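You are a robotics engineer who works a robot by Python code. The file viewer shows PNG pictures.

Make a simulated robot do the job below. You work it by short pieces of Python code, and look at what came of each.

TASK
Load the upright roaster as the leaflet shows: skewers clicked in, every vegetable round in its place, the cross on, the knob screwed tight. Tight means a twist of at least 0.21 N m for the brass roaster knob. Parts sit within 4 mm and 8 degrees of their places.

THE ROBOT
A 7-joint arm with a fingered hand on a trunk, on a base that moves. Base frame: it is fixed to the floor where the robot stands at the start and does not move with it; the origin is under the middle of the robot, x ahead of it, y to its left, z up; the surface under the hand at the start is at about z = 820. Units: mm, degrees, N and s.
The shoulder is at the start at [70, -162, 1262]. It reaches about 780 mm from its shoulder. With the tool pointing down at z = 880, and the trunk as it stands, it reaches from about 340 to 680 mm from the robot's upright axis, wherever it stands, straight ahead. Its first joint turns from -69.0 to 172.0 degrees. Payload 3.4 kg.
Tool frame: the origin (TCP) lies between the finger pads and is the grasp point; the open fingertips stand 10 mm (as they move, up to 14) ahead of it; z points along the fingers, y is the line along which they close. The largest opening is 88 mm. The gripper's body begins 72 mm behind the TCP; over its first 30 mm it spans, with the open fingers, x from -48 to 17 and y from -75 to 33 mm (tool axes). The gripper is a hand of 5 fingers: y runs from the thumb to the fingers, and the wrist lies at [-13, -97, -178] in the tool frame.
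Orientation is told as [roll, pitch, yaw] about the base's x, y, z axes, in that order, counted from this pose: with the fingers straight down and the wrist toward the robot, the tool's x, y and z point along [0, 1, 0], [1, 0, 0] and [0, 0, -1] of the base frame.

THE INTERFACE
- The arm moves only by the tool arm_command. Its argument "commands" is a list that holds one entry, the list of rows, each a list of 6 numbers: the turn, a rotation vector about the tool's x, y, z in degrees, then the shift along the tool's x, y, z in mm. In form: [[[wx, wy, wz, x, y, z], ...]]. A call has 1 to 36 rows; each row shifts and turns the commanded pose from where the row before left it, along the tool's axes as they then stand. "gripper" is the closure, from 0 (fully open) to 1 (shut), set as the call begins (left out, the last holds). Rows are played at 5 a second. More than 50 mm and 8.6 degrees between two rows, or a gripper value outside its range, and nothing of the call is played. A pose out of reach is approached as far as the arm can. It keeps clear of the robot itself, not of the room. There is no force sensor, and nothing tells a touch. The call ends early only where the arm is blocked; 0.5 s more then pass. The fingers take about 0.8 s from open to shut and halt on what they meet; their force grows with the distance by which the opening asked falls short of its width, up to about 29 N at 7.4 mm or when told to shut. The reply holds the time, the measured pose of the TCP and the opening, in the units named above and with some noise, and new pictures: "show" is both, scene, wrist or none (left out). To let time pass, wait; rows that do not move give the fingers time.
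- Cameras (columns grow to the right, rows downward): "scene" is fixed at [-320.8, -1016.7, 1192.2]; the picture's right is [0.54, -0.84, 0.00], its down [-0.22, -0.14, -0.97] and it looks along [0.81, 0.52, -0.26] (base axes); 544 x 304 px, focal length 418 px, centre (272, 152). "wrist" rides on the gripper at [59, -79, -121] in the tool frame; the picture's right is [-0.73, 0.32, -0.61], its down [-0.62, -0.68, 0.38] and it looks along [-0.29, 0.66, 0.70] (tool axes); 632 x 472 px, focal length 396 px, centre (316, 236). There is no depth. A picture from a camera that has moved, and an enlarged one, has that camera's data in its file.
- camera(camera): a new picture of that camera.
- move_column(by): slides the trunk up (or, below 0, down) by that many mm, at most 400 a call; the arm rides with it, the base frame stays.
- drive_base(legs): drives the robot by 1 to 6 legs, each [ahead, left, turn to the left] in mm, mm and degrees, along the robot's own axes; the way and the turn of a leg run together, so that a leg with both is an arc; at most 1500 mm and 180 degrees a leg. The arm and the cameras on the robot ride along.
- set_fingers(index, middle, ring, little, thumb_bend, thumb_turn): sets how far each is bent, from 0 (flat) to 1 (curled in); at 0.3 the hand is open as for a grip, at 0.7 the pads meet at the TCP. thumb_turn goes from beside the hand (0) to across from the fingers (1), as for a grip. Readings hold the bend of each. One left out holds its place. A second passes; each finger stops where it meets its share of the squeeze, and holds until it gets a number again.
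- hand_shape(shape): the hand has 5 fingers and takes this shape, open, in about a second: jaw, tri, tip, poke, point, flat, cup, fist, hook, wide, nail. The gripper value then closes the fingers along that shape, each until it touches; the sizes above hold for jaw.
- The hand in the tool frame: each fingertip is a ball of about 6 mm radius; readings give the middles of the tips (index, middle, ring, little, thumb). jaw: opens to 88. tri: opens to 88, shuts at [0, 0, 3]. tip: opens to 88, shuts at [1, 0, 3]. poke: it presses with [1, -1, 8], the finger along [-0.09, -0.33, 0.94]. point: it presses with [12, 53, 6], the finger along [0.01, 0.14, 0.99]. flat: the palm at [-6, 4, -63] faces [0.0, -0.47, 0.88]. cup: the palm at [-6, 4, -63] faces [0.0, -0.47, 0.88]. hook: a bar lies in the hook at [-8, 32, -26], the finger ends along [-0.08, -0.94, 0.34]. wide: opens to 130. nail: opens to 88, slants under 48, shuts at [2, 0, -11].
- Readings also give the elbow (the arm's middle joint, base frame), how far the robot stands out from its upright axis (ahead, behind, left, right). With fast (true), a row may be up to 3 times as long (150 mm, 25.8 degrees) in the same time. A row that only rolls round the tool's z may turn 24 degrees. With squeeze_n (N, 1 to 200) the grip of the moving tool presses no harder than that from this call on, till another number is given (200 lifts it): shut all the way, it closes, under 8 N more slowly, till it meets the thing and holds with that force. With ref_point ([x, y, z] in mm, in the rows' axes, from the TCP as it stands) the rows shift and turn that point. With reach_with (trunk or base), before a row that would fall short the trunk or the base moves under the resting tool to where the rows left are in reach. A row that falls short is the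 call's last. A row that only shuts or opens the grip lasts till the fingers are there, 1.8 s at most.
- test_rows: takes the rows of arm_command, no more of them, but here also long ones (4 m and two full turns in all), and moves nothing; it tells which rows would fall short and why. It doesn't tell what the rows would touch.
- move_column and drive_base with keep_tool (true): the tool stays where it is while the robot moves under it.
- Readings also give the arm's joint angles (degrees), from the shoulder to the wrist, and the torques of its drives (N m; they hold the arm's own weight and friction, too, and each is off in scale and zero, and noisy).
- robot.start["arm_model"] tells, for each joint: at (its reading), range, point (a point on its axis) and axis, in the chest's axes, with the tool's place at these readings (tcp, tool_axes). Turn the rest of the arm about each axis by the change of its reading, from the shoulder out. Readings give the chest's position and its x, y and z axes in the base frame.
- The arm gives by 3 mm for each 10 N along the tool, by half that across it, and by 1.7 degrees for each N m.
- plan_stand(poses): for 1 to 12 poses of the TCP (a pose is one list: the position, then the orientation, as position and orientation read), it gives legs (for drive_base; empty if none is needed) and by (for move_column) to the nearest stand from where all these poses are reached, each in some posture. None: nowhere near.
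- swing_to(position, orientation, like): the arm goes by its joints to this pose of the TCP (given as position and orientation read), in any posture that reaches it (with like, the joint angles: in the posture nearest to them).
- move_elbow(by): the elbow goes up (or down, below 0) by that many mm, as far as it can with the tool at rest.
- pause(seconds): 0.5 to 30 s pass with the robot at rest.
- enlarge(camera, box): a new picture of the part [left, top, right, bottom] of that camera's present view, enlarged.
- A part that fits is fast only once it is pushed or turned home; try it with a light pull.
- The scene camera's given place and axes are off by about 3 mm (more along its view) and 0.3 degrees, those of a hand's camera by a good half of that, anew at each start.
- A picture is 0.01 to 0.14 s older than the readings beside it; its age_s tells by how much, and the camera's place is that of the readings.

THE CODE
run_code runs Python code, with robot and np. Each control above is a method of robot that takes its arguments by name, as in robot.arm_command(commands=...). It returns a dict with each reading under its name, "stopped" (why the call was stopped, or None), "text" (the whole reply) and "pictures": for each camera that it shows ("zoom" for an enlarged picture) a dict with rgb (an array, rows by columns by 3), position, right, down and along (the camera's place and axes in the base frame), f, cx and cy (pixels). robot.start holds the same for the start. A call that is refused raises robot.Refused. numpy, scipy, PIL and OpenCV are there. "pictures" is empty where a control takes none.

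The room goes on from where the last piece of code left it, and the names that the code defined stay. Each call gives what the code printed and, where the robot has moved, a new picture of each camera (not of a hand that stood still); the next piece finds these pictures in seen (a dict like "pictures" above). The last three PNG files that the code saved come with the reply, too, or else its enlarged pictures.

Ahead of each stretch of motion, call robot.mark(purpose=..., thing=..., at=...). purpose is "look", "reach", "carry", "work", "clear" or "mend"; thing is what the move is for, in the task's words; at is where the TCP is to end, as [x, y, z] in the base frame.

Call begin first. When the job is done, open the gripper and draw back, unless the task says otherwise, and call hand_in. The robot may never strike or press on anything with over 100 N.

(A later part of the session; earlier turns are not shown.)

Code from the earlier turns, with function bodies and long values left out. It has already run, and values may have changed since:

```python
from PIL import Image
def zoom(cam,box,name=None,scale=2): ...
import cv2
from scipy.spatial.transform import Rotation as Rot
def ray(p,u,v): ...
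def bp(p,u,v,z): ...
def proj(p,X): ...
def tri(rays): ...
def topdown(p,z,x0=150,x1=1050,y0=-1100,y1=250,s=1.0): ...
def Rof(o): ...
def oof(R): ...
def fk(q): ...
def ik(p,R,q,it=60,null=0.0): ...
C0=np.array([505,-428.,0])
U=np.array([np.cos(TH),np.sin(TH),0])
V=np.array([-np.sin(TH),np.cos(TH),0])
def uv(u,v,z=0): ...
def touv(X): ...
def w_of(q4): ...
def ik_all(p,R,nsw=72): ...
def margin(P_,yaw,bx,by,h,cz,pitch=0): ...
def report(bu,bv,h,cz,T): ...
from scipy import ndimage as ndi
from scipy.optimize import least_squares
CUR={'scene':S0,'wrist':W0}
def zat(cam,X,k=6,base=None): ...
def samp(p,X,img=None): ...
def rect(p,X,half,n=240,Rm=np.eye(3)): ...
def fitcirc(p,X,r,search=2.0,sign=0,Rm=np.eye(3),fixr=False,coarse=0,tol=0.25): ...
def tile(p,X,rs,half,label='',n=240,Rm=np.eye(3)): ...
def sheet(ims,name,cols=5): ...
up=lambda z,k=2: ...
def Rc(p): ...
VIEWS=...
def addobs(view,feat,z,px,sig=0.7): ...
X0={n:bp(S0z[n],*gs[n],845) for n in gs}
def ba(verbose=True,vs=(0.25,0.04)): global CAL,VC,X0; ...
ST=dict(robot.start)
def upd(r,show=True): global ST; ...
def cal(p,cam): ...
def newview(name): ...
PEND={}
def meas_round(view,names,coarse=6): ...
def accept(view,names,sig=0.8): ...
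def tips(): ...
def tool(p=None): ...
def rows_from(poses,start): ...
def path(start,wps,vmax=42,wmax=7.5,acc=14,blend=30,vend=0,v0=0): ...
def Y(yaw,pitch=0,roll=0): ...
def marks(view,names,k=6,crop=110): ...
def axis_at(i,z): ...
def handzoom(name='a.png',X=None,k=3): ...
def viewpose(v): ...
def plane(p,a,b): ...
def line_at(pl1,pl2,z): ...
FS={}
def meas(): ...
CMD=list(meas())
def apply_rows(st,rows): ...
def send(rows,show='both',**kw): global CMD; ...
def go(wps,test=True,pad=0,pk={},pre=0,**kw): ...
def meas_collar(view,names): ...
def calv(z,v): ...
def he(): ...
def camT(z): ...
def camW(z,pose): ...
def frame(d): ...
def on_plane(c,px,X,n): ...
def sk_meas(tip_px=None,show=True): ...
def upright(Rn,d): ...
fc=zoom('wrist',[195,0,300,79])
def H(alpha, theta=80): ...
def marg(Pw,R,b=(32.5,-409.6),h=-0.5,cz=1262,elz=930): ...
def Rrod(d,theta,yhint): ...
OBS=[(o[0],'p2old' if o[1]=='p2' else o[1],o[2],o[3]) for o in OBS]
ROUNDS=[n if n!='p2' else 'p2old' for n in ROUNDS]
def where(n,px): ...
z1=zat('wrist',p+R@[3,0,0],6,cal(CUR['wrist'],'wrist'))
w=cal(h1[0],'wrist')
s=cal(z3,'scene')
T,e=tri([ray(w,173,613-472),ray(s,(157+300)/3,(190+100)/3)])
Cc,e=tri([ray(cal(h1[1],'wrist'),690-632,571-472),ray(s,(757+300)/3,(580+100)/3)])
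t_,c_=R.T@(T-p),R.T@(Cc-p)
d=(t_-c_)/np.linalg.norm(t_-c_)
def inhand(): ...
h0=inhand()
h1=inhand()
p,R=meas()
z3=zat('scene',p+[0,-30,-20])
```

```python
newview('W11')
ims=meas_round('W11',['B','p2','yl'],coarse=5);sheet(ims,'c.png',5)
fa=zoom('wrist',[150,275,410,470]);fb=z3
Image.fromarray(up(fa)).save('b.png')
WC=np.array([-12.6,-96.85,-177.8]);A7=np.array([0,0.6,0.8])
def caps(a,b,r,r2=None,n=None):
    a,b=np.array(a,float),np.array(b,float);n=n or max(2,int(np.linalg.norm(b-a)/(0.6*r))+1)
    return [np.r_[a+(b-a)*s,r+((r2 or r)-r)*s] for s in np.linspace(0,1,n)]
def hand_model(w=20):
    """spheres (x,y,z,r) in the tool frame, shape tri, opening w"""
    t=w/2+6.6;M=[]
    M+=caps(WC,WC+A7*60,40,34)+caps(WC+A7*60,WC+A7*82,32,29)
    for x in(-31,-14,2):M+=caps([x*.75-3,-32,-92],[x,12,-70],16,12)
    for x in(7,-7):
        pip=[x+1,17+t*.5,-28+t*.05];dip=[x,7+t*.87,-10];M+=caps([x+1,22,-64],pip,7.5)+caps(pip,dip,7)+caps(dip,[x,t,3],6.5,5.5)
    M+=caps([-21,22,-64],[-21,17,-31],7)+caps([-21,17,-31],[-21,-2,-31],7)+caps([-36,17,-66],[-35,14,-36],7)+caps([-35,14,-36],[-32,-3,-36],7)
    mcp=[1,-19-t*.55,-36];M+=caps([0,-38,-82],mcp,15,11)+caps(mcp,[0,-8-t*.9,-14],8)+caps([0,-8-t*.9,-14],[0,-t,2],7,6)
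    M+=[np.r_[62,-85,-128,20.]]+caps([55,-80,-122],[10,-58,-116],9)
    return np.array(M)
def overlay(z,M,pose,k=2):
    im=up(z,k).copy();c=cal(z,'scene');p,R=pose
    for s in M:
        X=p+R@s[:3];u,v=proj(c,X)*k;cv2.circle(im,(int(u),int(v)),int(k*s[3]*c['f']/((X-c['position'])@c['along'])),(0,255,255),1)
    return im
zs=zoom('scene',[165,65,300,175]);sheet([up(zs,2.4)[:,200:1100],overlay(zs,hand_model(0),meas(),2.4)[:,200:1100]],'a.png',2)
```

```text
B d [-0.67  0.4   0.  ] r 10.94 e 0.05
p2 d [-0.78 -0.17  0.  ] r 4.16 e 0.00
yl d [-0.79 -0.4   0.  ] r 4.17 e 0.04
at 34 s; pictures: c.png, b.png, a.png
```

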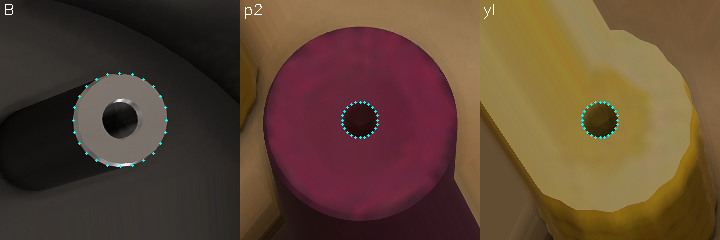

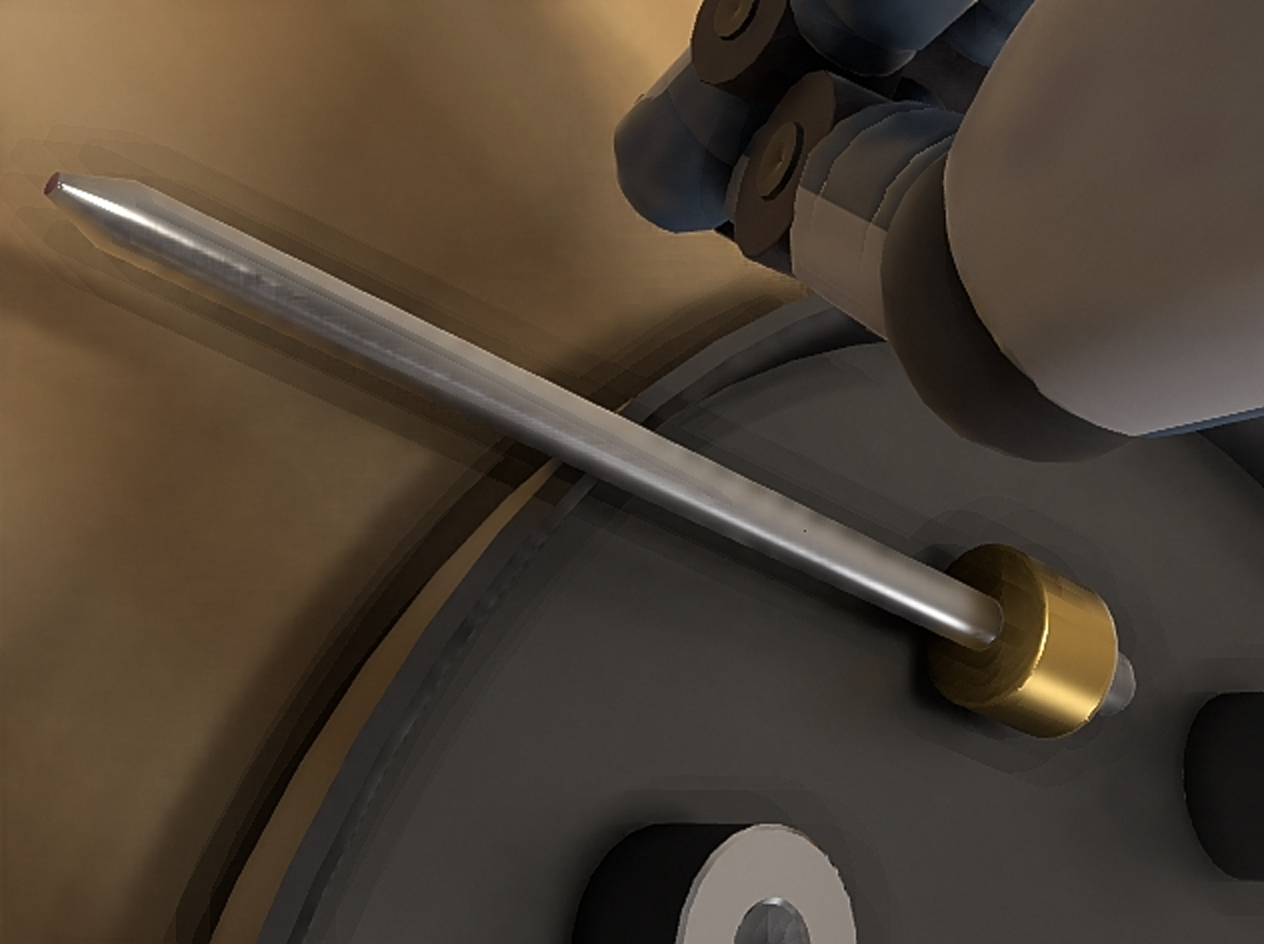

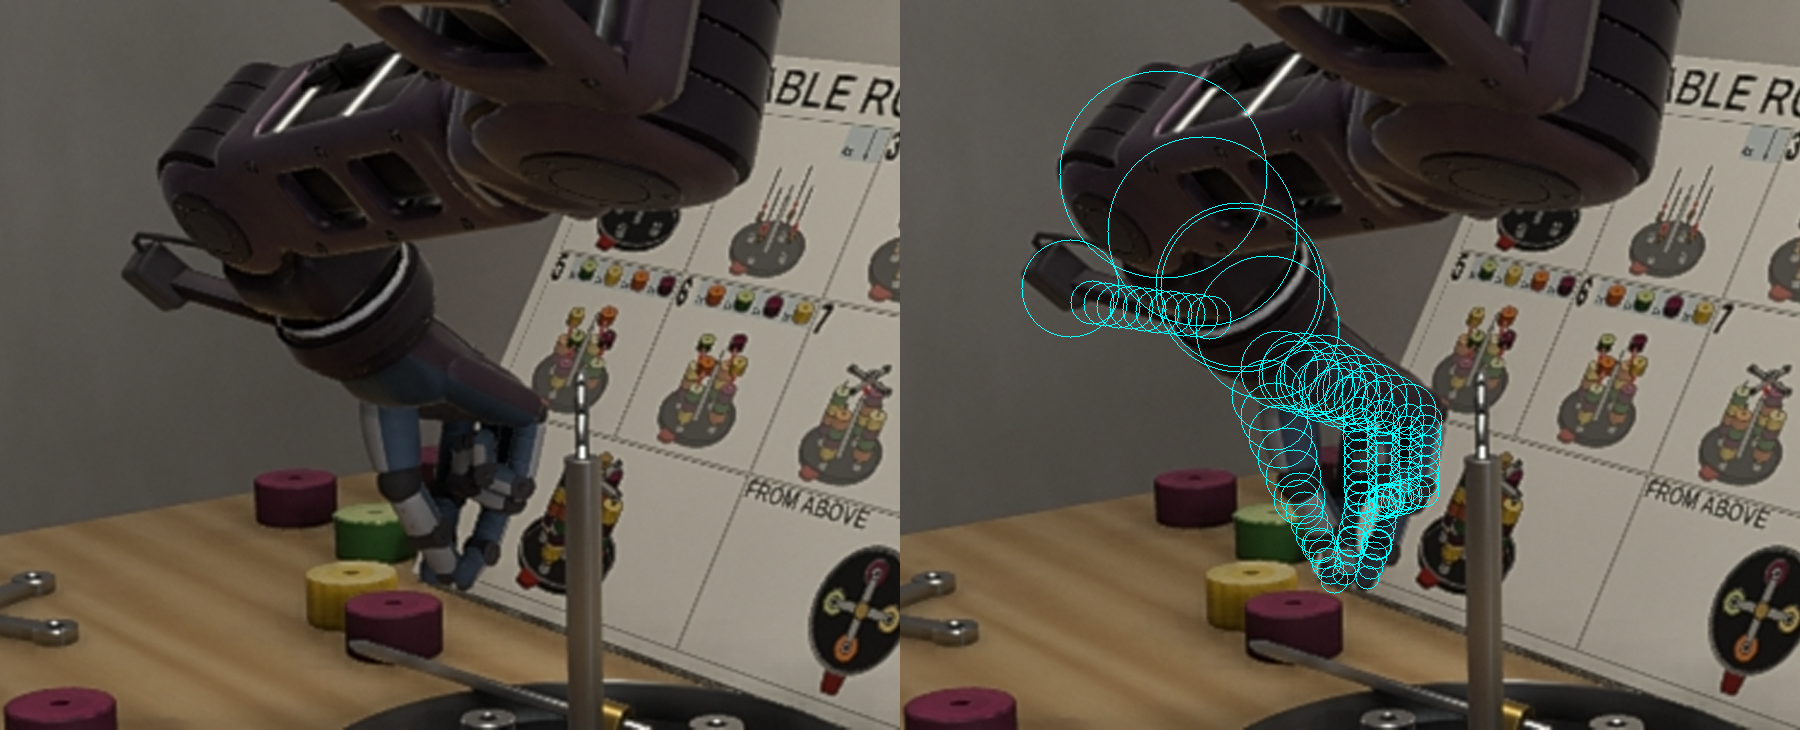

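```python
accept('W11',['B','p2']);ROUNDS.append('p2');addobs('S','p2',z3,(329/2,266/2),0.7)
OBS=[o for o in OBS if o[1]!='ptip'];VIEWS.pop('W9');VIEWS.pop('W10')
addobs('W11','ptip',fa,(51/2,185/2),1);addobs('S','ptip',fb,(251/2,342/2),1)
X0['pcol']=np.array([572,-392,838.]);addobs('W11','pcol',fa,(983/2,620/2),1.5);addobs('S','pcol',fb,(706/2,480/2),4)
ba(False,vs=(0.7,0.07));print(X0['ptip'],X0['pcol'],np.linalg.norm(X0['ptip']-X0['pcol']))
pl=plane(calv(fa,'W11'),(51/2,185/2),(983/2,620/2));o,dr=ray(cal(fb,'scene'),792/2,503/2);peg=o+dr*(pl[1]-pl[0]@o)/(pl[0]@dr)
PS=dict(tip=X0['ptip'].copy(),peg=peg);d=PS['tip']-peg;PS['d']=d/np.linalg.norm(d);print(peg,np.linalg.norm(d),np.degrees(np.arctan2(d[1],d[0])),np.degrees(np.arcsin(PS['d'][2])))
def hand_model(w=20):
    t=w/2+6.6;M=[]
    M+=caps(WC,WC+A7*60,41,35)+caps(WC+A7*60,WC+A7*82,33,29)
    for x in(-31,-14,2):M+=caps([x*.75-3,-32,-92],[x,12,-70],16,12)
    for x in(7,-7):
        pip=[x+1,24+t*.5,-27+t*.05];dip=[x,10+t*.8,-10];M+=caps([x+1,22,-64],pip,7.5)+caps(pip,dip,7)+caps(dip,[x,t,3],6.5,5.5)
    M+=caps([-21,22,-64],[-21,19,-31],7)+caps([-21,19,-31],[-21,-2,-31],7)+caps([-36,17,-66],[-35,15,-36],7)+caps([-35,15,-36],[-32,-3,-36],7)
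    mcp=[1,-16-t*.6,-36];M+=caps([0,-34,-82],mcp,15,11)+caps(mcp,[0,-8-t*.9,-14],8)+caps([0,-8-t*.9,-14],[0,-t,2],7,6)
    M+=[np.r_[62,-85,-128,20.]]+caps([55,-80,-122],[10,-58,-116],9)
    return np.array(M)
ZT=821.0
def dcyl(C,c,r,z0,z1):
    dr=np.linalg.norm(C[:,:2]-np.array(c)[:2],axis=1)-r;dz=np.maximum(z0-C[:,2],C[:,2]-z1)
    return np.where((dr>0)&(dz>0),np.hypot(dr,dz),np.maximum(dr,dz))
ONTABLE=['p1','p2','p3','p4','yl','ym','y2','gl','gm','g2','ga','oa','ob','oc','od','yh','knob']
X0['yh']=bp(calv(fc,'W8'),(259-195)*6,33*6,845);print('yh',touv(X0['yh']))
RACK=[2,3];SEATED=[];STACK={}
def obstacles(C,skip=()):
    D={};c=X0['tip']
    D['post']=np.minimum(dcyl(C,c,6.6,820,965.3),dcyl(C,c,3,820,998.3));D['table']=np.where(np.array([touv(x)[0] for x in C])>-225,C[:,2]-ZT,999)
    rr=np.linalg.norm(C[:,:2]-c[:2],axis=1);D['rim']=np.hypot(rr-112,np.maximum(C[:,2]-842,0))-1.5;D['floor']=dcyl(C,c,112,820,827)
    D['handle']=dcyl(C,c+(X0['F']-c)*2,25,830,843)
    for n in 'FLBR':D['sock'+n]=dcyl(C,X0[n],11.5,820,844.8)
    for n in SEATED:D['sk'+n]=np.minimum(dcyl(C,X0[n],3,820,982),dcyl(C,X0[n],23 if STACK.get(n) else 9,820,860+24*STACK.get(n,0)))
    for i in RACK:D['rack%d'%i]=dcyl(C,X0['kc%d'%i],3,820,977)
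    for n in ONTABLE:D[n]=dcyl(C,X0[n],17 if n=='knob' else 23,820,845.5)
    u=(C-C0)@U;v=(C-C0)@V;z=C[:,2];D['wall']=377-u
    D['rackbar']=np.linalg.norm(np.maximum(np.c_[abs(u-198)-18,abs(v+266)-100,z-840],0),axis=1)
    s=np.clip(((u-148)*147+(z-821)*267)/(147**2+267**2),0,1);du=np.hypot(u-148-147*s,z-821-267*s)
    du=np.where((u-148)*267>(z-821)*147,np.minimum(du,np.maximum(z-821-267*np.clip((u-148)/147,0,1),0)),du)
    D['leaflet']=np.hypot(du,np.maximum(abs(v-128)-212,0))
    return {k:v for k,v in D.items() if k not in skip}
def clear(poses,w=20,skip=(),extra=None,top=4,elbow=None):
    M=hand_model(w)
    if extra is not None:M=np.vstack([M,extra])
    best={}
    for i,(p,R) in enumerate(poses):
        C=p+M[:,:3]@R.T;r=M[:,3]
        if elbow is not None:
            F_=np.array(caps(p+R@WC,elbow,42,50));C=np.vstack([C,F_[:,:3]]);r=np.r_[r,F_[:,3]]
        for k,d in obstacles(C,skip).items():
            j=(d-r).argmin();m=(d-r)[j]
            if m<best.get(k,(1e9,))[0]:best[k]=(round(float(m),1),i,tuple(int(a) for a in M[j,:3]) if j<len(M) else 'forearm')
    return sorted(best.items(),key=lambda a:a[1][0])[:top]
Rp=Rrod(PS['d'],86,np.cross(PS['d'],[0,0,1.]));G=np.array([0,0,2.0]);gp=PS['peg']+63*PS['d']-Rp@G;print(gp,oof(Rp))
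print(clear([(gp,Rp)],22,top=5),marg(gp,Rp))
for cz in(1262,1190):
  for n,aa in(('L',(120,130,140)),('B',(75,90,110,125)),('R',(60,90,120)),('F',(45,70,90))):
    for a_ in aa:
        X=X0[n]+[0,0,50];m,q,el=marg(X,H(a_,86),cz=cz);print(cz,n,a_,round(m),clear([(X,H(a_,86))],22,top=3,elbow=el))
```

```text
scene [ 2.   -3.17 -7.08 -0.08  0.16  0.06] [1.17 0.71 1.33 0.04 0.07 0.04]
wrist [-0.8   0.62 -1.71  0.08 -0.1  -0.05] [0.76 1.12 0.79 0.07 0.07 0.07]
rms 0.37042388413043625 []
[ 558.17 -269.8   853.96] [ 572.06 -391.8   836.09] 124.08469262887019
[ 573.91 -415.18  834.84] 147.47507732266322 96.18089066880432 7.44943660947989
yh [257.04 418.36 845.  ]
[ 567.2  -353.19  845.  ] [3.45 0.   6.18]
[('rim', (-6.5, 0, (7, 17, 3))), ('sockL', (3.3, 0, (0, -19, -2))), ('post', (7.4, 0, (-12, -60, -129))), ('floor', (9.1, 0, (-7, 17, 3))), ('table', (15.1, 0, (-7, 17, 3)))] (np.float64(28.75408452457151), array([  71.64,    9.74, -113.97,   78.45,   31.78,  -52.25,   95.87]), array([ 391.55, -597.86, 1154.78]))
1262 L 120 1 [('post', (2.1, 0, (0, -28, -45))), ('rim', (11.6, 0, (-12, -78, -153))), ('sockB', (13.0, 0, (-29, -5, -78)))]
1262 L 130 -99 [('post', (10.8, 0, (0, -28, -45))), ('rim', (12.4, 0, (-12, -78, -153))), ('sockB', (13.4, 0, (-28, -14, -83)))]
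1262 L 140 -99 [('leaflet', (7.7, 0, (-12, -96, -177))), ('rim', (13.4, 0, (-12, -60, -129))), ('sockB', (13.9, 0, (-27, -23, -87)))]
1262 B 75 47 [('knob', (11.8, 0, (-12, -78, -153))), ('rim', (13.3, 0, (-36, 17, -66))), ('sockB', (26.3, 0, (-33, 6, -36)))]
1262 B 90 32 [('knob', (9.6, 0, (-12, -78, -153))), ('rim', (12.8, 0, (-35, 16, -57))), ('ym', (26.1, 0, 'forearm'))]
1262 B 110 -99 [('gm', (9.6, 0, (-12, -78, -153))), ('rim', (12.4, 0, (-35, 15, -44))), ('ym', (19.6, 0, (-12, -96, -177)))]
1262 B 125 -99 [('rack3', (-1.6, 0, (-12, -96, -177))), ('gm', (9.2, 0, (-12, -96, -177))), ('rim', (12.3, 0, (-35, 15, -40)))]
1262 R 60 49 [('oa', (7.3, 0, 'forearm')), ('rim', (12.2, 0, (-35, 15, -40))), ('knob', (15.8, 0, (-36, 17, -66)))]
1262 R 90 36 [('knob', (11.9, 0, (-30, 3, -74))), ('rim', (12.4, 0, (-35, 15, -44))), ('sockR', (26.3, 0, (-33, 6, -36)))]
1262 R 120 6 [('ym', (7.2, 0, 'forearm')), ('rim', (13.0, 0, (-35, 16, -57))), ('knob', (14.1, 0, (-26, -32, -92)))]
1262 F 45 21 [('rim', (13.4, 0, (-31, 12, -70))), ('sockF', (26.3, 0, (-33, 6, -36))), ('floor', (28.5, 0, (-35, 15, -36)))]
1262 F 70 45 [('rim', (14.3, 0, (-29, -5, -78))), ('sockF', (26.3, 0, (-33, 6, -36))), ('floor', (28.5, 0, (-35, 15, -36)))]
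1262 F 90 45 [('oa', (7.2, 0, 'forearm')), ('rim', (15.2, 0, (-27, -23, -87))), ('post', (16.6, 0, (8, 32, -26)))]
1190 L 120 25 [('post', (2.1, 0, (0, -28, -45))), ('rim', (11.6, 0, (-12, -78, -153))), ('sockB', (13.0, 0, (-29, -5, -78)))]
1190 L 130 11 [('post', (10.8, 0, (0, -28, -45))), ('rim', (12.4, 0, (-12, -78, -153))), ('sockB', (13.4, 0, (-28, -14, -83)))]
1190 L 140 -99 [('leaflet', (7.7, 0, (-12, -96, -177))), ('rim', (13.4, 0, (-12, -60, -129))), ('sockB', (13.9, 0, (-27, -23, -87)))]
1190 B 75 54 [('knob', (11.8, 0, (-12, -78, -153))), ('rim', (13.3, 0, (-36, 17, -66))), ('sockB', (26.3, 0, (-33, 6, -36)))]
1190 B 90 44 [('knob', (9.6, 0, (-12, -78, -153))), ('rim', (12.8, 0, (-35, 16, -57))), ('ym', (26.1, 0, 'forearm'))]
1190 B 110 21 [('gm', (8.8, 0, 'forearm')), ('rim', (12.4, 0, (-35, 15, -44))), ('ym', (18.6, 0, 'forearm'))]
1190 B 125 -99 [('rack3', (-1.6, 0, (-12, -96, -177))), ('gm', (9.2, 0, (-12, -96, -177))), ('rim', (12.3, 0, (-35, 15, -40)))]
1190 R 60 23 [('oa', (7.3, 0, 'forearm')), ('rim', (12.2, 0, (-35, 15, -40))), ('knob', (15.8, 0, (-36, 17, -66)))]
1190 R 90 40 [('knob', (11.9, 0, (-30, 3, -74))), ('rim', (12.4, 0, (-35, 15, -44))), ('sockR', (26.3, 0, (-33, 6, -36)))]
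1190 R 120 16 [('ym', (7.2, 0, 'forearm')), ('rim', (13.0, 0, (-35, 16, -57))), ('knob', (14.1, 0, (-26, -32, -92)))]
1190 F 45 -3 [('rim', (13.4, 0, (-31, 12, -70))), ('sockF', (26.3, 0, (-33, 6, -36))), ('floor', (28.5, 0, (-35, 15, -36)))]
1190 F 70 18 [('rim', (14.3, 0, (-29, -5, -78))), ('sockF', (26.3, 0, (-33, 6, -36))), ('floor', (28.5, 0, (-35, 15, -36)))]
1190 F 90 37 [('oa', (7.2, 0, 'forearm')), ('rim', (15.2, 0, (-27, -23, -87))), ('post', (16.6, 0, (8, 32, -26)))]
at 34 s; pictures: none, as the robot has not moved
```

```python
for h_ in(20,24,28,32):
  for w_ in(14,18):
    for th in(82,86):
        Rp=Rrod(PS['d'],th,np.cross(PS['d'],[0,0,1.]));gp=PS['tip']-(122-h_)*PS['d']-Rp@G;print(h_,w_,th,clear([(gp,Rp)],w_,top=4))
dW=FS['tip']-FS['cb'];dW/=np.linalg.norm(dW)
RW=Rrod(dW,89,np.cross(dW,[0,0,1.]));gW=FS['cb']+43*dW-RW@G;print(gW,oof(RW),clear([(gW,RW)],18,top=5))
res=[]
for bx in(32,70,110,150,190):
  for by in(-410,-350,-290,-230):
    for h_ in(-20,0,20):
      for cz in(1170,1220,1270):
        f=lambda X,R:marg(X,R,(bx,by),h_,cz)[0]
        ms=[f(gW,RW),f(gp,Rp),f(X0['L']+[0,0,45],H(130,84)),f(X0['L']+[0,0,200],H(130,84)),max(f(X0['B']+[0,0,45],H(a,84)) for a in(75,95)),max(f(X0['R']+[0,0,45],H(a,84)) for a in(60,90,120)),max(f(X0['F']+[0,0,45],H(a,84)) for a in(55,80)),max(f(X0['kc2']+[0,0,60],H(a,84)) for a in(30,55))]
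        res.append((bx,by,h_,cz,np.round(ms)))
for r_ in sorted(res,key=lambda a:-a[4].min())[:8]:print(r_)
print();
for r_ in sorted(res,key=lambda a:-a[4][0])[:6]:print(r_)
for r_ in res:
    if r_[:3]==(32,-410,0):print(r_)
```

```text
20 14 82 [('post', (-0.9, 0, (-12, -60, -129))), ('rim', (4.5, 0, (7, 18, -5))), ('sockL', (5.9, 0, (0, -16, -6))), ('floor', (7.2, 0, (7, 13, 3)))]
20 14 86 [('post', (-10.0, 0, (-12, -60, -129))), ('rim', (5.0, 0, (7, 18, -5))), ('sockL', (6.2, 0, (0, -16, -6))), ('floor', (6.8, 0, (-7, 13, 3)))]
20 18 82 [('post', (-0.9, 0, (-12, -60, -129))), ('rim', (3.3, 0, (7, 20, -5))), ('sockL', (4.3, 0, (0, -18, -6))), ('floor', (7.2, 0, (7, 15, 3)))]
20 18 86 [('post', (-10.0, 0, (-12, -60, -129))), ('rim', (3.9, 0, (7, 20, -5))), ('sockL', (4.5, 0, (0, -18, -6))), ('floor', (6.8, 0, (-7, 15, 3)))]
24 14 82 [('rim', (2.9, 0, (7, 18, -5))), ('post', (3.1, 0, (-12, -60, -129))), ('sockL', (5.0, 0, (0, -16, -6))), ('floor', (7.7, 0, (7, 13, 3)))]
24 14 86 [('post', (-6.0, 0, (-12, -60, -129))), ('rim', (3.3, 0, (7, 16, -1))), ('sockL', (5.1, 0, (0, -16, -6))), ('floor', (7.3, 0, (-7, 13, 3)))]
24 18 82 [('rim', (1.6, 0, (7, 17, -1))), ('post', (3.1, 0, (-12, -60, -129))), ('sockL', (3.3, 0, (0, -18, -6))), ('floor', (7.7, 0, (7, 15, 3)))]
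24 18 86 [('post', (-6.0, 0, (-12, -60, -129))), ('rim', (1.9, 0, (7, 17, -1))), ('sockL', (3.4, 0, (0, -18, -6))), ('floor', (7.3, 0, (-7, 15, 3)))]
28 14 82 [('rim', (0.8, 0, (7, 16, -1))), ('sockL', (4.6, 0, (0, -16, -6))), ('post', (7.1, 0, (-12, -60, -129))), ('floor', (8.2, 0, (7, 13, 3)))]
28 14 86 [('post', (-2.1, 0, (-12, -60, -129))), ('rim', (1.2, 0, (7, 16, -1))), ('sockL', (4.7, 0, (0, -16, -6))), ('floor', (7.9, 0, (-7, 13, 3)))]
28 18 82 [('rim', (-0.5, 0, (7, 17, -1))), ('sockL', (3.0, 0, (0, -18, -6))), ('post', (7.1, 0, (-12, -60, -129))), ('floor', (8.2, 0, (7, 15, 3)))]
28 18 86 [('post', (-2.1, 0, (-12, -60, -129))), ('rim', (-0.1, 0, (7, 17, -1))), ('sockL', (3.0, 0, (0, -18, -6))), ('floor', (7.9, 0, (-7, 15, 3)))]
32 14 82 [('rim', (-1.2, 0, (7, 16, -1))), ('sockL', (5.0, 0, (0, -16, -6))), ('floor', (8.7, 0, (7, 13, 3))), ('post', (11.1, 0, (-12, -60, -129)))]
32 14 86 [('rim', (-0.7, 0, (7, 16, -1))), ('post', (1.9, 0, (-12, -60, -129))), ('sockL', (4.9, 0, (0, -16, -6))), ('floor', (8.4, 0, (-7, 13, 3)))]
32 18 82 [('rim', (-2.3, 0, (7, 17, -1))), ('sockL', (3.4, 0, (0, -18, -6))), ('floor', (8.7, 0, (7, 15, 3))), ('post', (11.1, 0, (-12, -60, -129)))]
32 18 86 [('rim', (-1.8, 0, (7, 17, -1))), ('post', (1.9, 0, (-12, -60, -129))), ('sockL', (3.3, 0, (0, -18, -6))), ('floor', (8.4, 0, (-7, 15, 3)))]
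[ 672.13 -827.6   831.56] [  -4.63    0.   -103.09] [('table', (1.5, 0, (7, 15, 3))), ('wall', (10.0, 0, (62, -85, -128))), ('g2', (33.7, 0, (-6, 31, -26))), ('rack2', (38.9, 0, (-12, -78, -153))), ('rackbar', (39.9, 0, (-35, 15, -36)))]
(150, -410, 0, 1220, array([21., 14., 27., 35., 44., 35., 25., 47.]))
(150, -410, 0, 1170, array([18., 13., 30., 32., 38., 26., 13., 43.]))
(150, -350, 0, 1170, array([19., 13., 24., 29., 40., 30., 14., 43.]))
(110, -410, 20, 1220, array([21., 12., 24., 33., 41., 37., 24., 42.]))
(110, -350, 20, 1170, array([15., 12., 20., 25., 37., 28., 16., 37.]))
(110, -410, 20, 1170, array([30., 11., 27., 30., 38., 26., 13., 37.]))
(190, -410, 0, 1170, array([16., 10., 34., 23., 31., 28., 11., 37.]))
(190, -350, 20, 1270, array([30., 10., 20., 27., 36., 22., 29., 31.]))

(190, -350, 20, 1170, array([37., -2., 26., 15., 31., 19., 13., 31.]))
(190, -350, 20, 1220, array([36., -1., 23., 20., 32., 21., 24., 31.]))
(150, -410, 20, 1170, array([35.,  6., 31., 21., 31., 24., 10., 30.]))
(150, -410, 20, 1220, array([34.,  6., 28., 26., 41., 33., 22., 38.]))
(150, -350, 20, 1170, array([34.,  5., 23., 23., 37., 23., 14., 35.]))
(190, -410, 20, 1270, array([34.,  7., 27., 25., 40., 30., 32., 33.]))
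(32, -410, 0, 1170, array([-99.,  25.,  15.,  23.,  50.,  43.,  27.,  53.]))
(32, -410, 0, 1220, array([-99.,  28.,   0.,  21.,  59.,  41.,  38.,  45.]))
(32, -410, 0, 1270, array([-99.,  30., -99.,  20.,  45.,  50.,  50.,  48.]))
at 34 s; pictures: none, as the robot has not moved
```

```python
Rp=Rrod(PS['d'],80,np.cross(PS['d'],[0,0,1.]));G=np.array([0,0,2.0]);gp=PS['tip']-(122-24)*PS['d']-Rp@G;print(gp,oof(Rp))
robot.mark(purpose='mend',thing='skewer lying in the pan',at=[float(v) for v in gp.round()])
r=upd(robot.move_column(by=-85,keep_tool=True));print(ST['elbow'])
ps=path(CMD,[(gp+[0,0,30],Rp,None,15),(gp,Rp,8)]);print(clear(ps,14,elbow=np.array(ST['elbow'])+[20,-50,-15],top=5))
print(robot.test_rows(commands=[rows_from(ps,CMD)])['text'])
```

```text
[ 568.62 -366.31  843.25] [-2.55  0.    6.18]
t 35.4 pos [574.0, -310.3, 889.5] ori [-2.6, 0.2, -6.6] w 0.1 stop None q [80.7, 0.1, -100.1, 79.0, 45.1, -80.8, 92.7] chest [32.8, -410.6, 1180.0]
[404.6, -546.4, 1125.3]
[('rim', (2.7, 6, (7, 18, -5))), ('sockL', (4.9, 6, (0, -16, -6))), ('floor', (7.4, 6, (7, 13, 3))), ('post', (7.7, 6, (-12, -60, -129))), ('table', (13.4, 6, (7, 13, 3)))]
every row is in reach
fingertips at the last pose, as now bent (base frame): [[565.0, -361.0, 840.0], [572.0, -373.0, 841.0], [567.0, -385.0, 899.0], [566.0, -395.0, 903.0], [569.0, -367.0, 844.0]]
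at 35 s; pictures: scene, wrist
```

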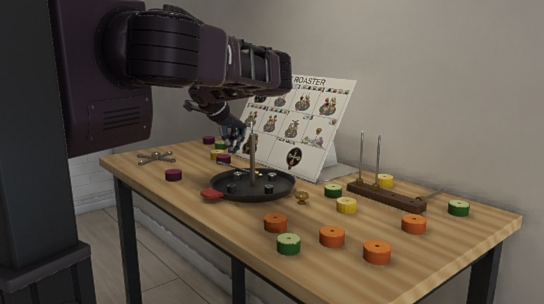

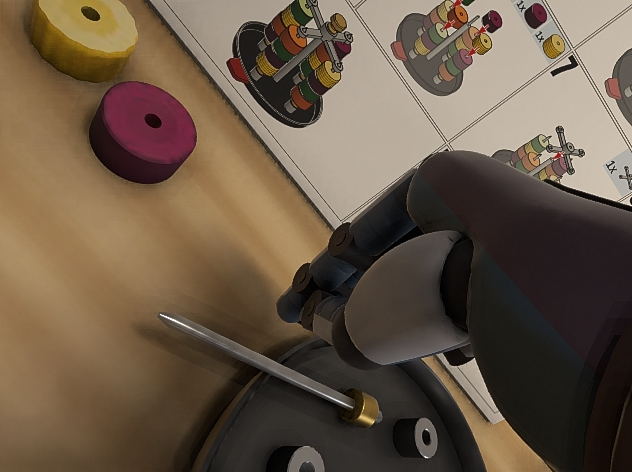

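```python
CUR['wrist']=seen['wrist']
bias=np.array([-1.8,0,-0.4])
r=go([(gp-bias+[0,0,32],Rp,25,15),(gp-bias+[0,0,13],Rp,8)],gripper=0.82,pad=1)
print(ST['fingertips'],ST['elbow']);handzoom(k=4)
zs=zoom('scene',[190,85,300,185]);Image.fromarray(up(zs,2.4)[:,200:1100]).save('b.png')
```

```text
t 36.9 n 7 at [ 568.71 -365.65  856.42] [-2.52  0.06  6.42] err [-1.71  0.66 -0.23  0.02  0.07  0.24] w 13.7 stop None q [82.5, 12.3, -109.1, 90.4, 42.1, -66.1, 88.4] cz 1179.6
[[6.4, 13.7, 4.2], [-8.1, 14.5, 3.7], [-21.5, -5.7, -47.4], [-30.6, -7.1, -52.6], [0.1, -15.0, 3.0]] [402.2, -615.7, 1130.1]
at 37 s; pictures: scene, wrist, a.png, b.png
```

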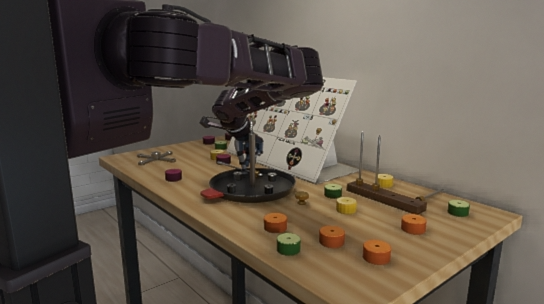

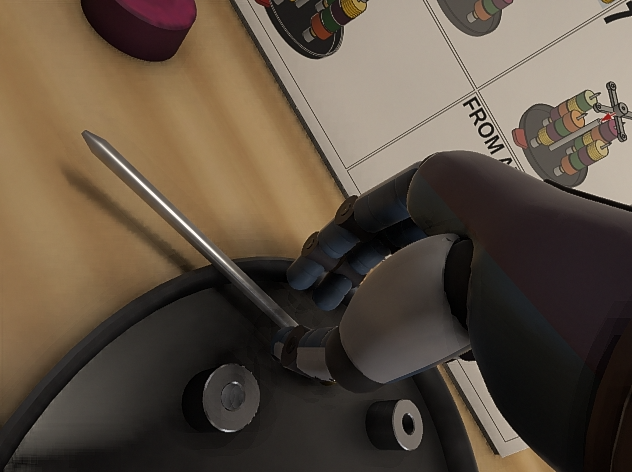

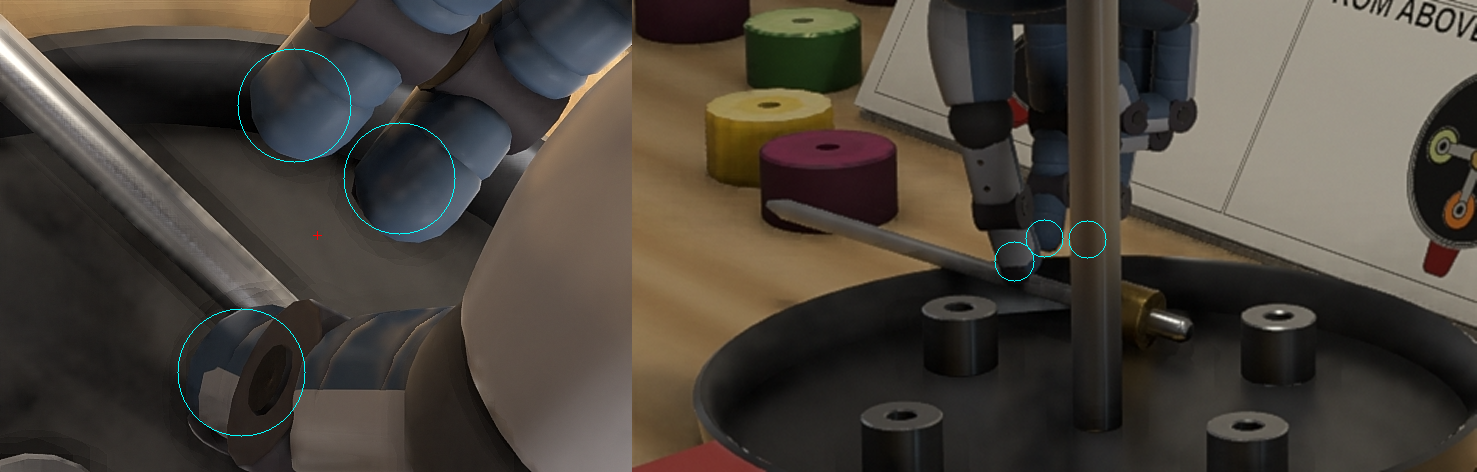

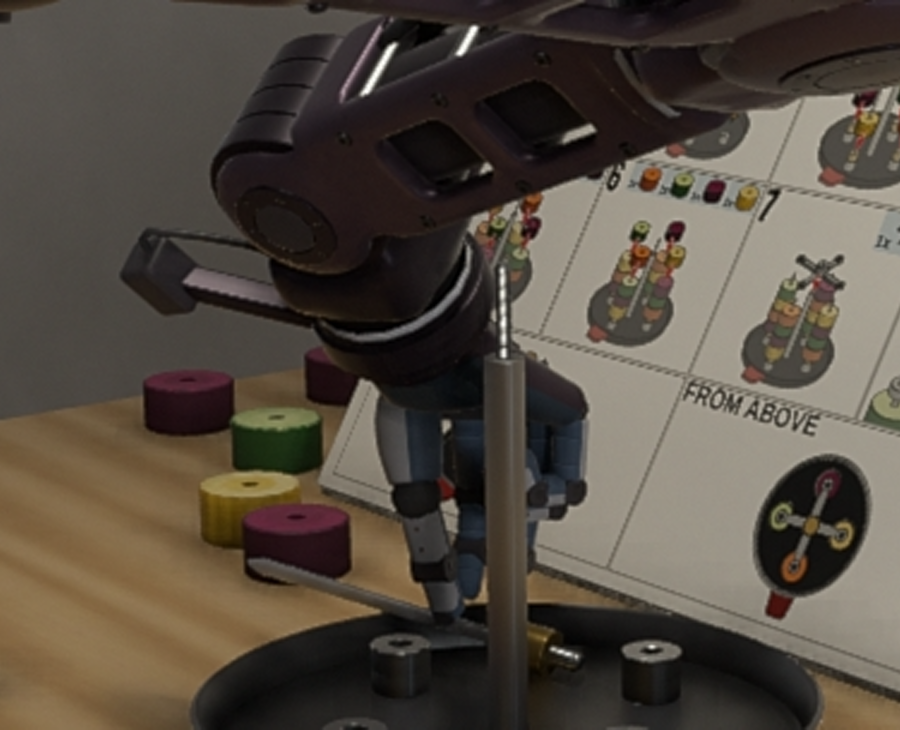

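```python
newview('W12')
ims=meas_round('W12',['L','B'],coarse=4)+marks('W12',['ptip'],crop=120);sheet(ims,'a.png',5)
def rod_edges(c,A,B,s0,s1,r=3,n=14,search=2.0):
    """sideways offset of the shaft's outline from the line A->B, at n places"""
    d=(B-A)/np.linalg.norm(B-A);out=[];img=cv2.GaussianBlur(c['rgb'].astype(np.float32),(0,0),0.8)
    for s in np.linspace(s0,s1,n):
        X=A+d*s;e=np.cross(d,X-c['position']);e/=np.linalg.norm(e);t=np.linspace(-r-search,r+search,161)
        I=np.mean([samp(c,X+d*k+t[:,None]*e,img) for k in np.linspace(-1.5,1.5,5)],0);g=np.linalg.norm(np.gradient(np.log(I+15),axis=0),axis=1)
        off=np.linspace(-search,search,81);sc=np.sqrt(np.interp(off-r,t,g))+np.sqrt(np.interp(off+r,t,g));out.append((s,off[sc.argmax()]))
    return np.array(out)
zr=zoom('wrist',[70,120,330,340]);print(rod_edges(cal(zr,'wrist'),PS['tip'],PS['peg'],15,85).T)
```

```text
L d [0.6  1.27 0.  ] r 10.80 e 0.05
B d [0.38 1.51 0.  ] r 10.89 e 0.06
[[15.   20.38 25.77 31.15 36.54 41.92 47.31 52.69 58.08 63.46 68.85 74.23 79.62 85.  ]
 [ 0.5   0.5   0.45  0.45  0.45  0.45  0.4   0.4   0.4   0.35  0.35  0.35  0.3   0.25]]
at 37 s; pictures: a.png
```

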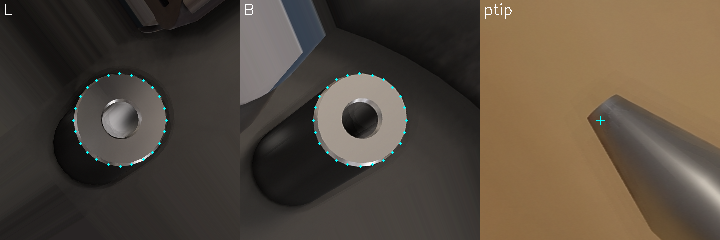

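```python
accept('W12',['L','B']);z,px,_=PEND[('W12','ptip')];addobs('W12','ptip',z,px+(2,-14),2)
ba(False,vs=(0.7,0.07));p,R=viewpose('W12');print(p,oof(R),X0['ptip'])
def line_from(planes):
    N=np.array([a for a,b in planes]);b=np.array([b for a,b in planes]);d=np.linalg.svd(N)[2][-1]
    return np.linalg.lstsq(np.vstack([N,d]),np.r_[b,0],rcond=None)[0],d
def rod_plane(c,A,B,s0,s1,**k):
    E=rod_edges(c,A,B,s0,s1,**k);d=(B-A)/np.linalg.norm(B-A)
    f=least_squares(lambda x:x[0]+x[1]*(E[:,0]-E[:,0].mean())/50-E[:,1],[np.median(E[:,1]),0],loss='cauchy',f_scale=0.15)
    pts=[]
    for s in(s0,s1):
        X=A+d*s;e=np.cross(d,X-c['position']);e/=np.linalg.norm(e);pts.append(X+e*(f.x[0]+f.x[1]*(s-E[:,0].mean())/50))
    n=np.cross(pts[0]-c['position'],pts[1]-c['position']);n/=np.linalg.norm(n)
    return (n,n@c['position']),np.round(f.x,2),round(float(np.median(np.abs(f.fun))),2)
pls=[rod_plane(calv(zr,'W12'),PS['tip'],PS['peg'],15,85),rod_plane(calv(fa,'W11'),PS['tip'],PS['peg'],15,115),rod_plane(cal(fb,'scene'),PS['tip'],PS['peg'],15,100)]
print([a[1:] for a in pls]);o,d=line_from([a[0] for a in pls]);d*=np.sign(d@PS['d'])
tipP=o+d*((X0['ptip']-o)@d);print(tipP,d,PS['d']);PS.update(tip=tipP,d=d,peg=tipP-150*d)
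Xg=tipP-98*d;print('grip point in tool',R.T@(Xg-p),'dir',R.T@d)
delta=Xg-(p+R@np.array([0,-1.0,2.0]));print(delta)
r=go([(CMD[0]+delta,CMD[1],5)],pk=dict(acc=4),pad=1);print(ST['fingertips'])
```

```text
scene [ 2.03 -3.08 -7.22 -0.08  0.15  0.07] [1.14 0.71 1.27 0.04 0.07 0.04]
wrist [-0.81  0.43 -1.58  0.09 -0.11 -0.06] [0.73 1.09 0.79 0.07 0.06 0.06]
rms 0.37637201424583816 []
[ 568.87 -366.17  856.29] [-2.57  0.04  6.48] [ 558.73 -269.57  853.74]
[(array([ 0.22, -0.11]), 0.02), (array([ 0.32, -0.22]), 0.02), (array([-0.02, -0.32]), 0.07)]
[ 558.66 -269.63  854.08] [-0.11  0.99  0.14] [-0.11  0.99  0.13]
grip point in tool [ 0.68  0.14 15.47] dir [ 0.98  0.01 -0.18]
[  1.12   0.2  -13.49]
t 37.9 n 5 at [ 570.59 -365.4   843.55] [-2.51  0.03  6.44] err [-0.95  0.71  0.39  0.03  0.04  0.26] w 13.6 stop None q [80.8, 11.7, -109.4, 88.3, 40.7, -64.9, 88.4] cz 1178.9
[[7.1, 12.2, 2.8], [-8.1, 14.5, 3.7], [-21.5, -5.7, -47.4], [-30.6, -7.1, -52.6], [0.1, -15.0, 3.0]]
at 38 s; pictures: scene, wrist
```

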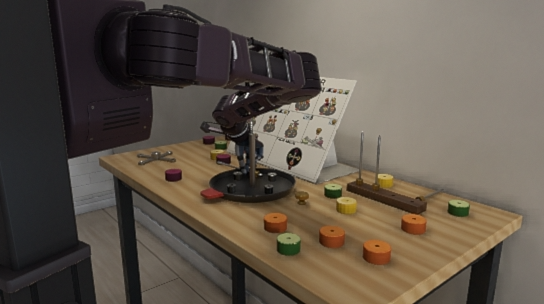

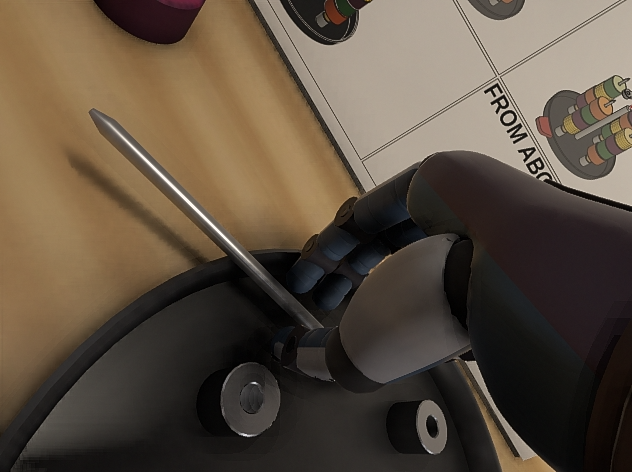

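```python
def resect(obs,prior=None,sig=(0.7,0.08)):
    """obs: (zoom picture, pixel, world point, sigma px); gives the tool's pose"""
    p0,R0_=prior or meas()
    def f(x):
        pose=(p0+x[:3],Rot.from_rotvec(np.radians(x[3:])).as_matrix()@R0_)
        return np.r_[np.concatenate([(proj(camW(z,pose),X)-px)/s for z,px,X,s in obs]),x/np.repeat(sig,3)]
    so=least_squares(f,np.zeros(6),loss='soft_l1',f_scale=2);x=so.x
    print('resect',x,'res',so.fun[:-6]);return p0+x[:3],Rot.from_rotvec(np.radians(x[3:])).as_matrix()@R0_
def see_sock(n,coarse=3):
    z=zat('wrist',X0[n],5,cal(CUR['wrist'],'wrist'));zc=cal(z,'wrist');c,r,e=fitcirc(zc,X0[n],10.85,1.2,-1,coarse=coarse)
    return (z,proj(zc,c),X0[n],1.5),tile(zc,c,r,20,n+' %.2f %.2f'%(r,e))
o1,t1=see_sock('L');o2,t2=see_sock('B')
p,R=resect([o1,o2]);print('grip point in tool',R.T@(Xg-p))
zr=zoom('wrist',[70,100,330,340]);print(rod_plane(camW(zr,(p,R)),PS['tip'],PS['peg'],15,85)[1:])
```

```text
resect [-0.38 -0.31 -0.56  0.02  0.   -0.01] res [ 0.17  0.04 -0.31  0.12]
grip point in tool [-0.23 -1.25  2.2 ]
(array([0.  , 0.05]), 0.02)
at 38 s; pictures: 245_zoom.png, 246_zoom.png, 247_zoom.png
```

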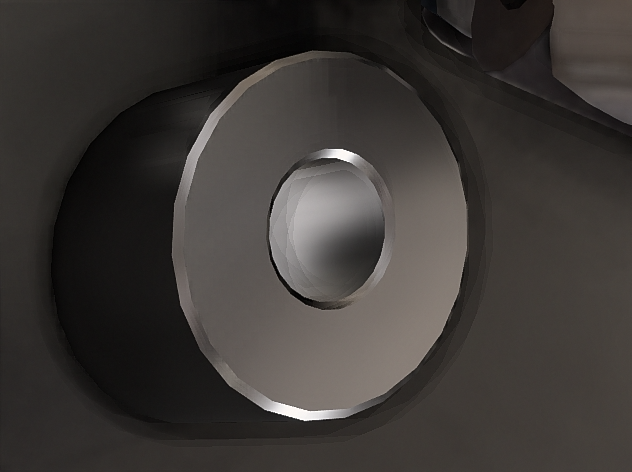

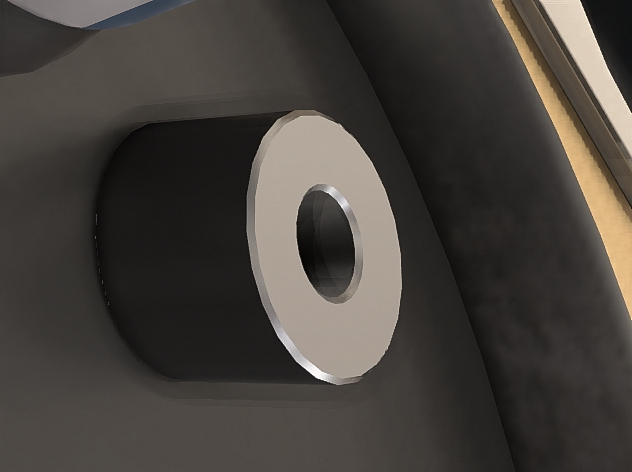

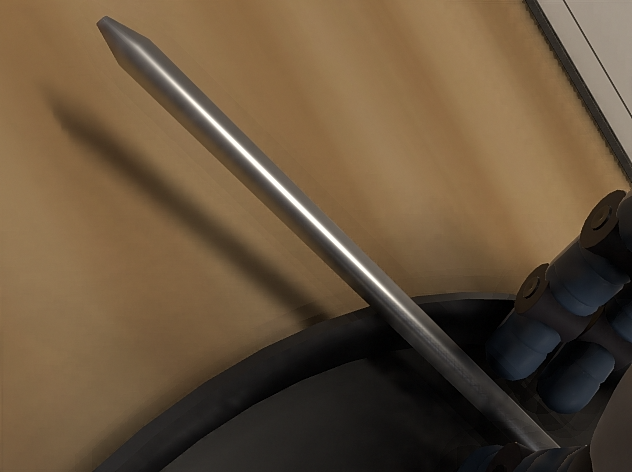

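```python
r=send([[0,0,0,0,0,1.0]]+[[0]*6]*8,gripper=1.0,squeeze_n=6);print(ST['fingertips'],ST['bend'])
def rod_in_hand(tipg,dg,s_w=(12,80),s_s=(12,80),pose=None,wbox=None,search=3.0):
    """line of the held skewer from both cameras; guess and result in the tool frame"""
    p,R=pose or meas();A=p+R@tipg;B=p+R@(tipg-150*dg)
    zw=zoom('wrist',wbox or [60,90,330,350]);zs=zat('scene',A+(B-A)*0.45,5)
    a=rod_plane(camW(zw,(p,R)),A,B,*s_w,search=search);b=rod_plane(cal(zs,'scene'),A,B,*s_s,search=search);print('wrist',a[1:],'scene',b[1:],'angle',np.degrees(np.arccos(abs(a[0][0]@b[0][0]))).round())
    o,d=line_from([a[0],b[0]]);d*=np.sign(d@(A-B));t=o+d*((A-o)@d)
    ims=[]
    for c in(camW(zw,(p,R)),cal(zs,'scene')):
        im=c['rgb'].copy()
        for s in(0,30,60,90,122,137,150):cv2.drawMarker(im,tuple(int(v) for v in proj(c,t-s*d)),(0,255,255),0,7)
        ims.append(im)
    t,d=R.T@(t-p),R.T@d;g=t-d*t[0]/d[0];print('tip',t,'dir',d,'theta %.1f'%np.degrees(np.arctan2(d[0],-d[2])),'at x=0',g)
    return t,d,ims
o1,t1=see_sock('L');o2,t2=see_sock('B');pose=resect([o1,o2]);p,R=pose
t_,d_,ims=rod_in_hand(R.T@(PS['tip']-p),R.T@PS['d'],pose=pose);sheet(ims,'a.png')
z1=zat('wrist',p+R@[3,0,0],6,cal(CUR['wrist'],'wrist'));Image.fromarray(z1['rgb']).save('b.png')
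```

```text
t 39.8 n 9 at [ 569.75 -365.58  842.11] [-2.51  0.06  6.35] err [-1.8   0.58 -0.05  0.04  0.06  0.17] w 0.0 stop None q [80.6, 11.8, -109.5, 88.3, 40.5, -64.9, 88.5] cz 1178.9
[[7.3, 6.0, 3.7], [-7.3, 7.0, 4.1], [-20.8, -6.5, -52.7], [-28.9, -6.2, -57.4], [0.1, -7.2, 2.3]] [0.7, 0.69, 1.0, 1.0, 0.7, 1.0]
resect [ 0.48 -0.36 -0.64  0.03  0.01  0.04] res [ 0.33  0.34 -0.45 -0.43]
wrist (array([ 1.12, -1.66]), 0.44) scene (array([-1.94, -1.06]), 0.22) angle 29.0
tip [ 96.84   5.44 -12.87] dir [ 0.98  0.04 -0.18] theta 79.4 at x=0 [0.   1.38 5.3 ]
at 40 s; pictures: scene, wrist, a.png, b.png
```

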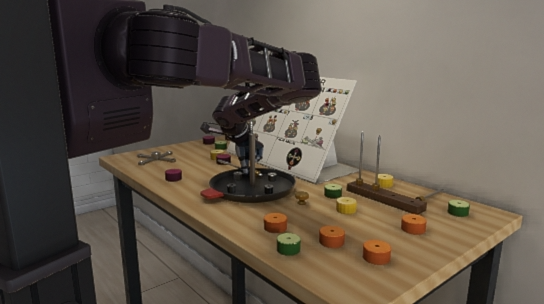

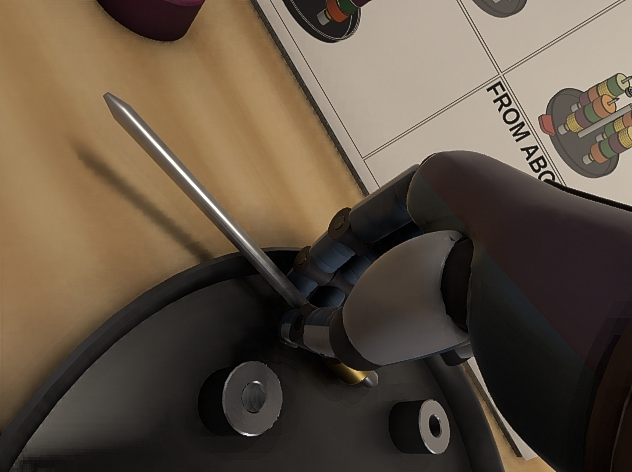

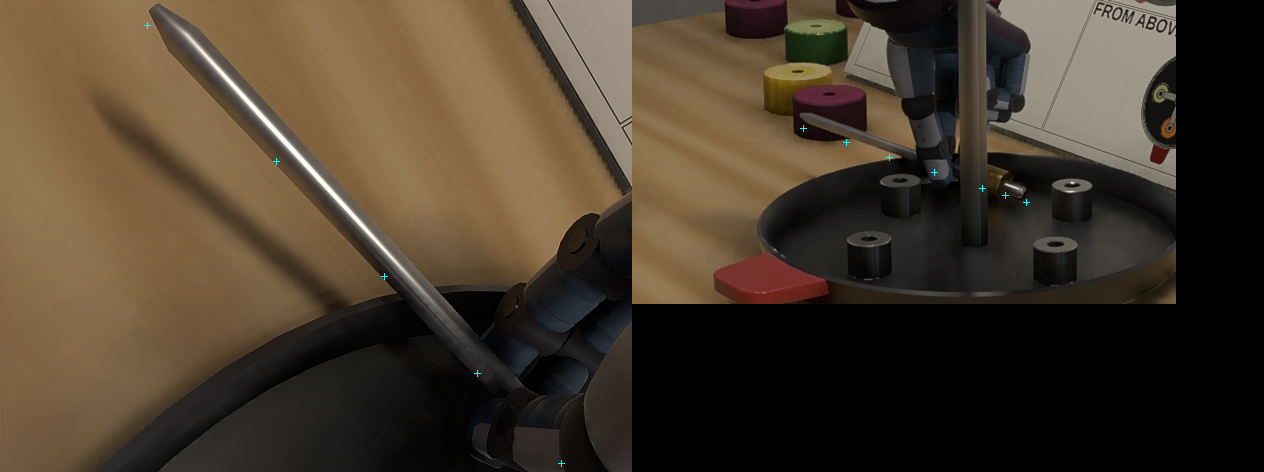

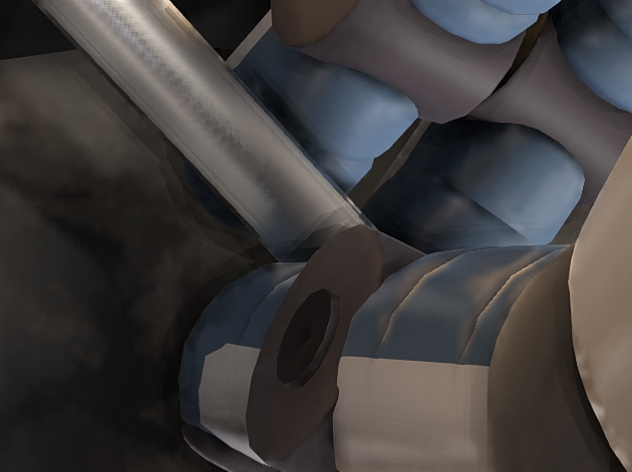

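```python
def rod_plane(c,A,B,s0,s1,r=3,search=8.0,n=24):
    d=(B-A)/np.linalg.norm(B-A);img=cv2.GaussianBlur(c['rgb'].astype(np.float32),(0,0),0.8);ss=np.linspace(s0,s1,n)
    t=np.arange(-r-search-1,r+search+1,0.1);Gs=[];Es=[]
    for s in ss:
        X=A+d*s;e=np.cross(d,X-c['position']);e/=np.linalg.norm(e);Es.append(e)
        I=np.mean([samp(c,X+d*k+t[:,None]*e,img) for k in(-.6,0,.6)],0);g=np.linalg.norm(np.gradient(np.log(np.minimum(I,170)+20),axis=0),axis=1)
        Gs.append(np.sqrt(ndi.gaussian_filter1d(g,1.2)))
    def score(a,b,rr):
        S=0
        for s,g in zip(ss,Gs):
            o=a+(b-a)*(s-s0)/(s1-s0);S=S+np.sqrt(np.interp(o-rr,t,g)*np.interp(o+rr,t,g))
        return S/n
    g_=np.arange(-search,search+.01,0.2);a,b=np.meshgrid(g_,g_,indexing='ij');best=None
    for rr in r*np.array([.94,.97,1,1.03,1.06]):
        S=score(a,b,rr);i=S.argmax()
        if best is None or S.flat[i]>best[0]:best=(S.flat[i],a.flat[i],b.flat[i],rr)
    g_=np.arange(-.3,.31,.03);a,b=np.meshgrid(best[1]+g_,best[2]+g_,indexing='ij');S=score(a,b,best[3]);i=S.argmax()
    P0=A+d*s0+Es[0]*a.flat[i];P1=A+d*s1+Es[-1]*b.flat[i];nn=np.cross(P0-c['position'],P1-c['position']);nn/=np.linalg.norm(nn)
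    return (nn,nn@c['position']),np.round([a.flat[i],b.flat[i],best[3]],2),round(float(S.flat[i]),2)
t_,d_,ims=rod_in_hand(R.T@(PS['tip']-p),R.T@PS['d'],pose=pose,wbox=[60,75,340,345],search=8);sheet(ims,'a.png')
```

```text
wrist (array([5.  , 2.6 , 3.09]), 0.33) scene (array([5.34, 2.66, 3.18]), 0.23) angle 27.0
tip [ 95.23   2.15 -21.7 ] dir [ 0.98  0.02 -0.21] theta 77.7 at x=0 [ 0.    0.04 -0.93]
at 40 s; pictures: a.png
```

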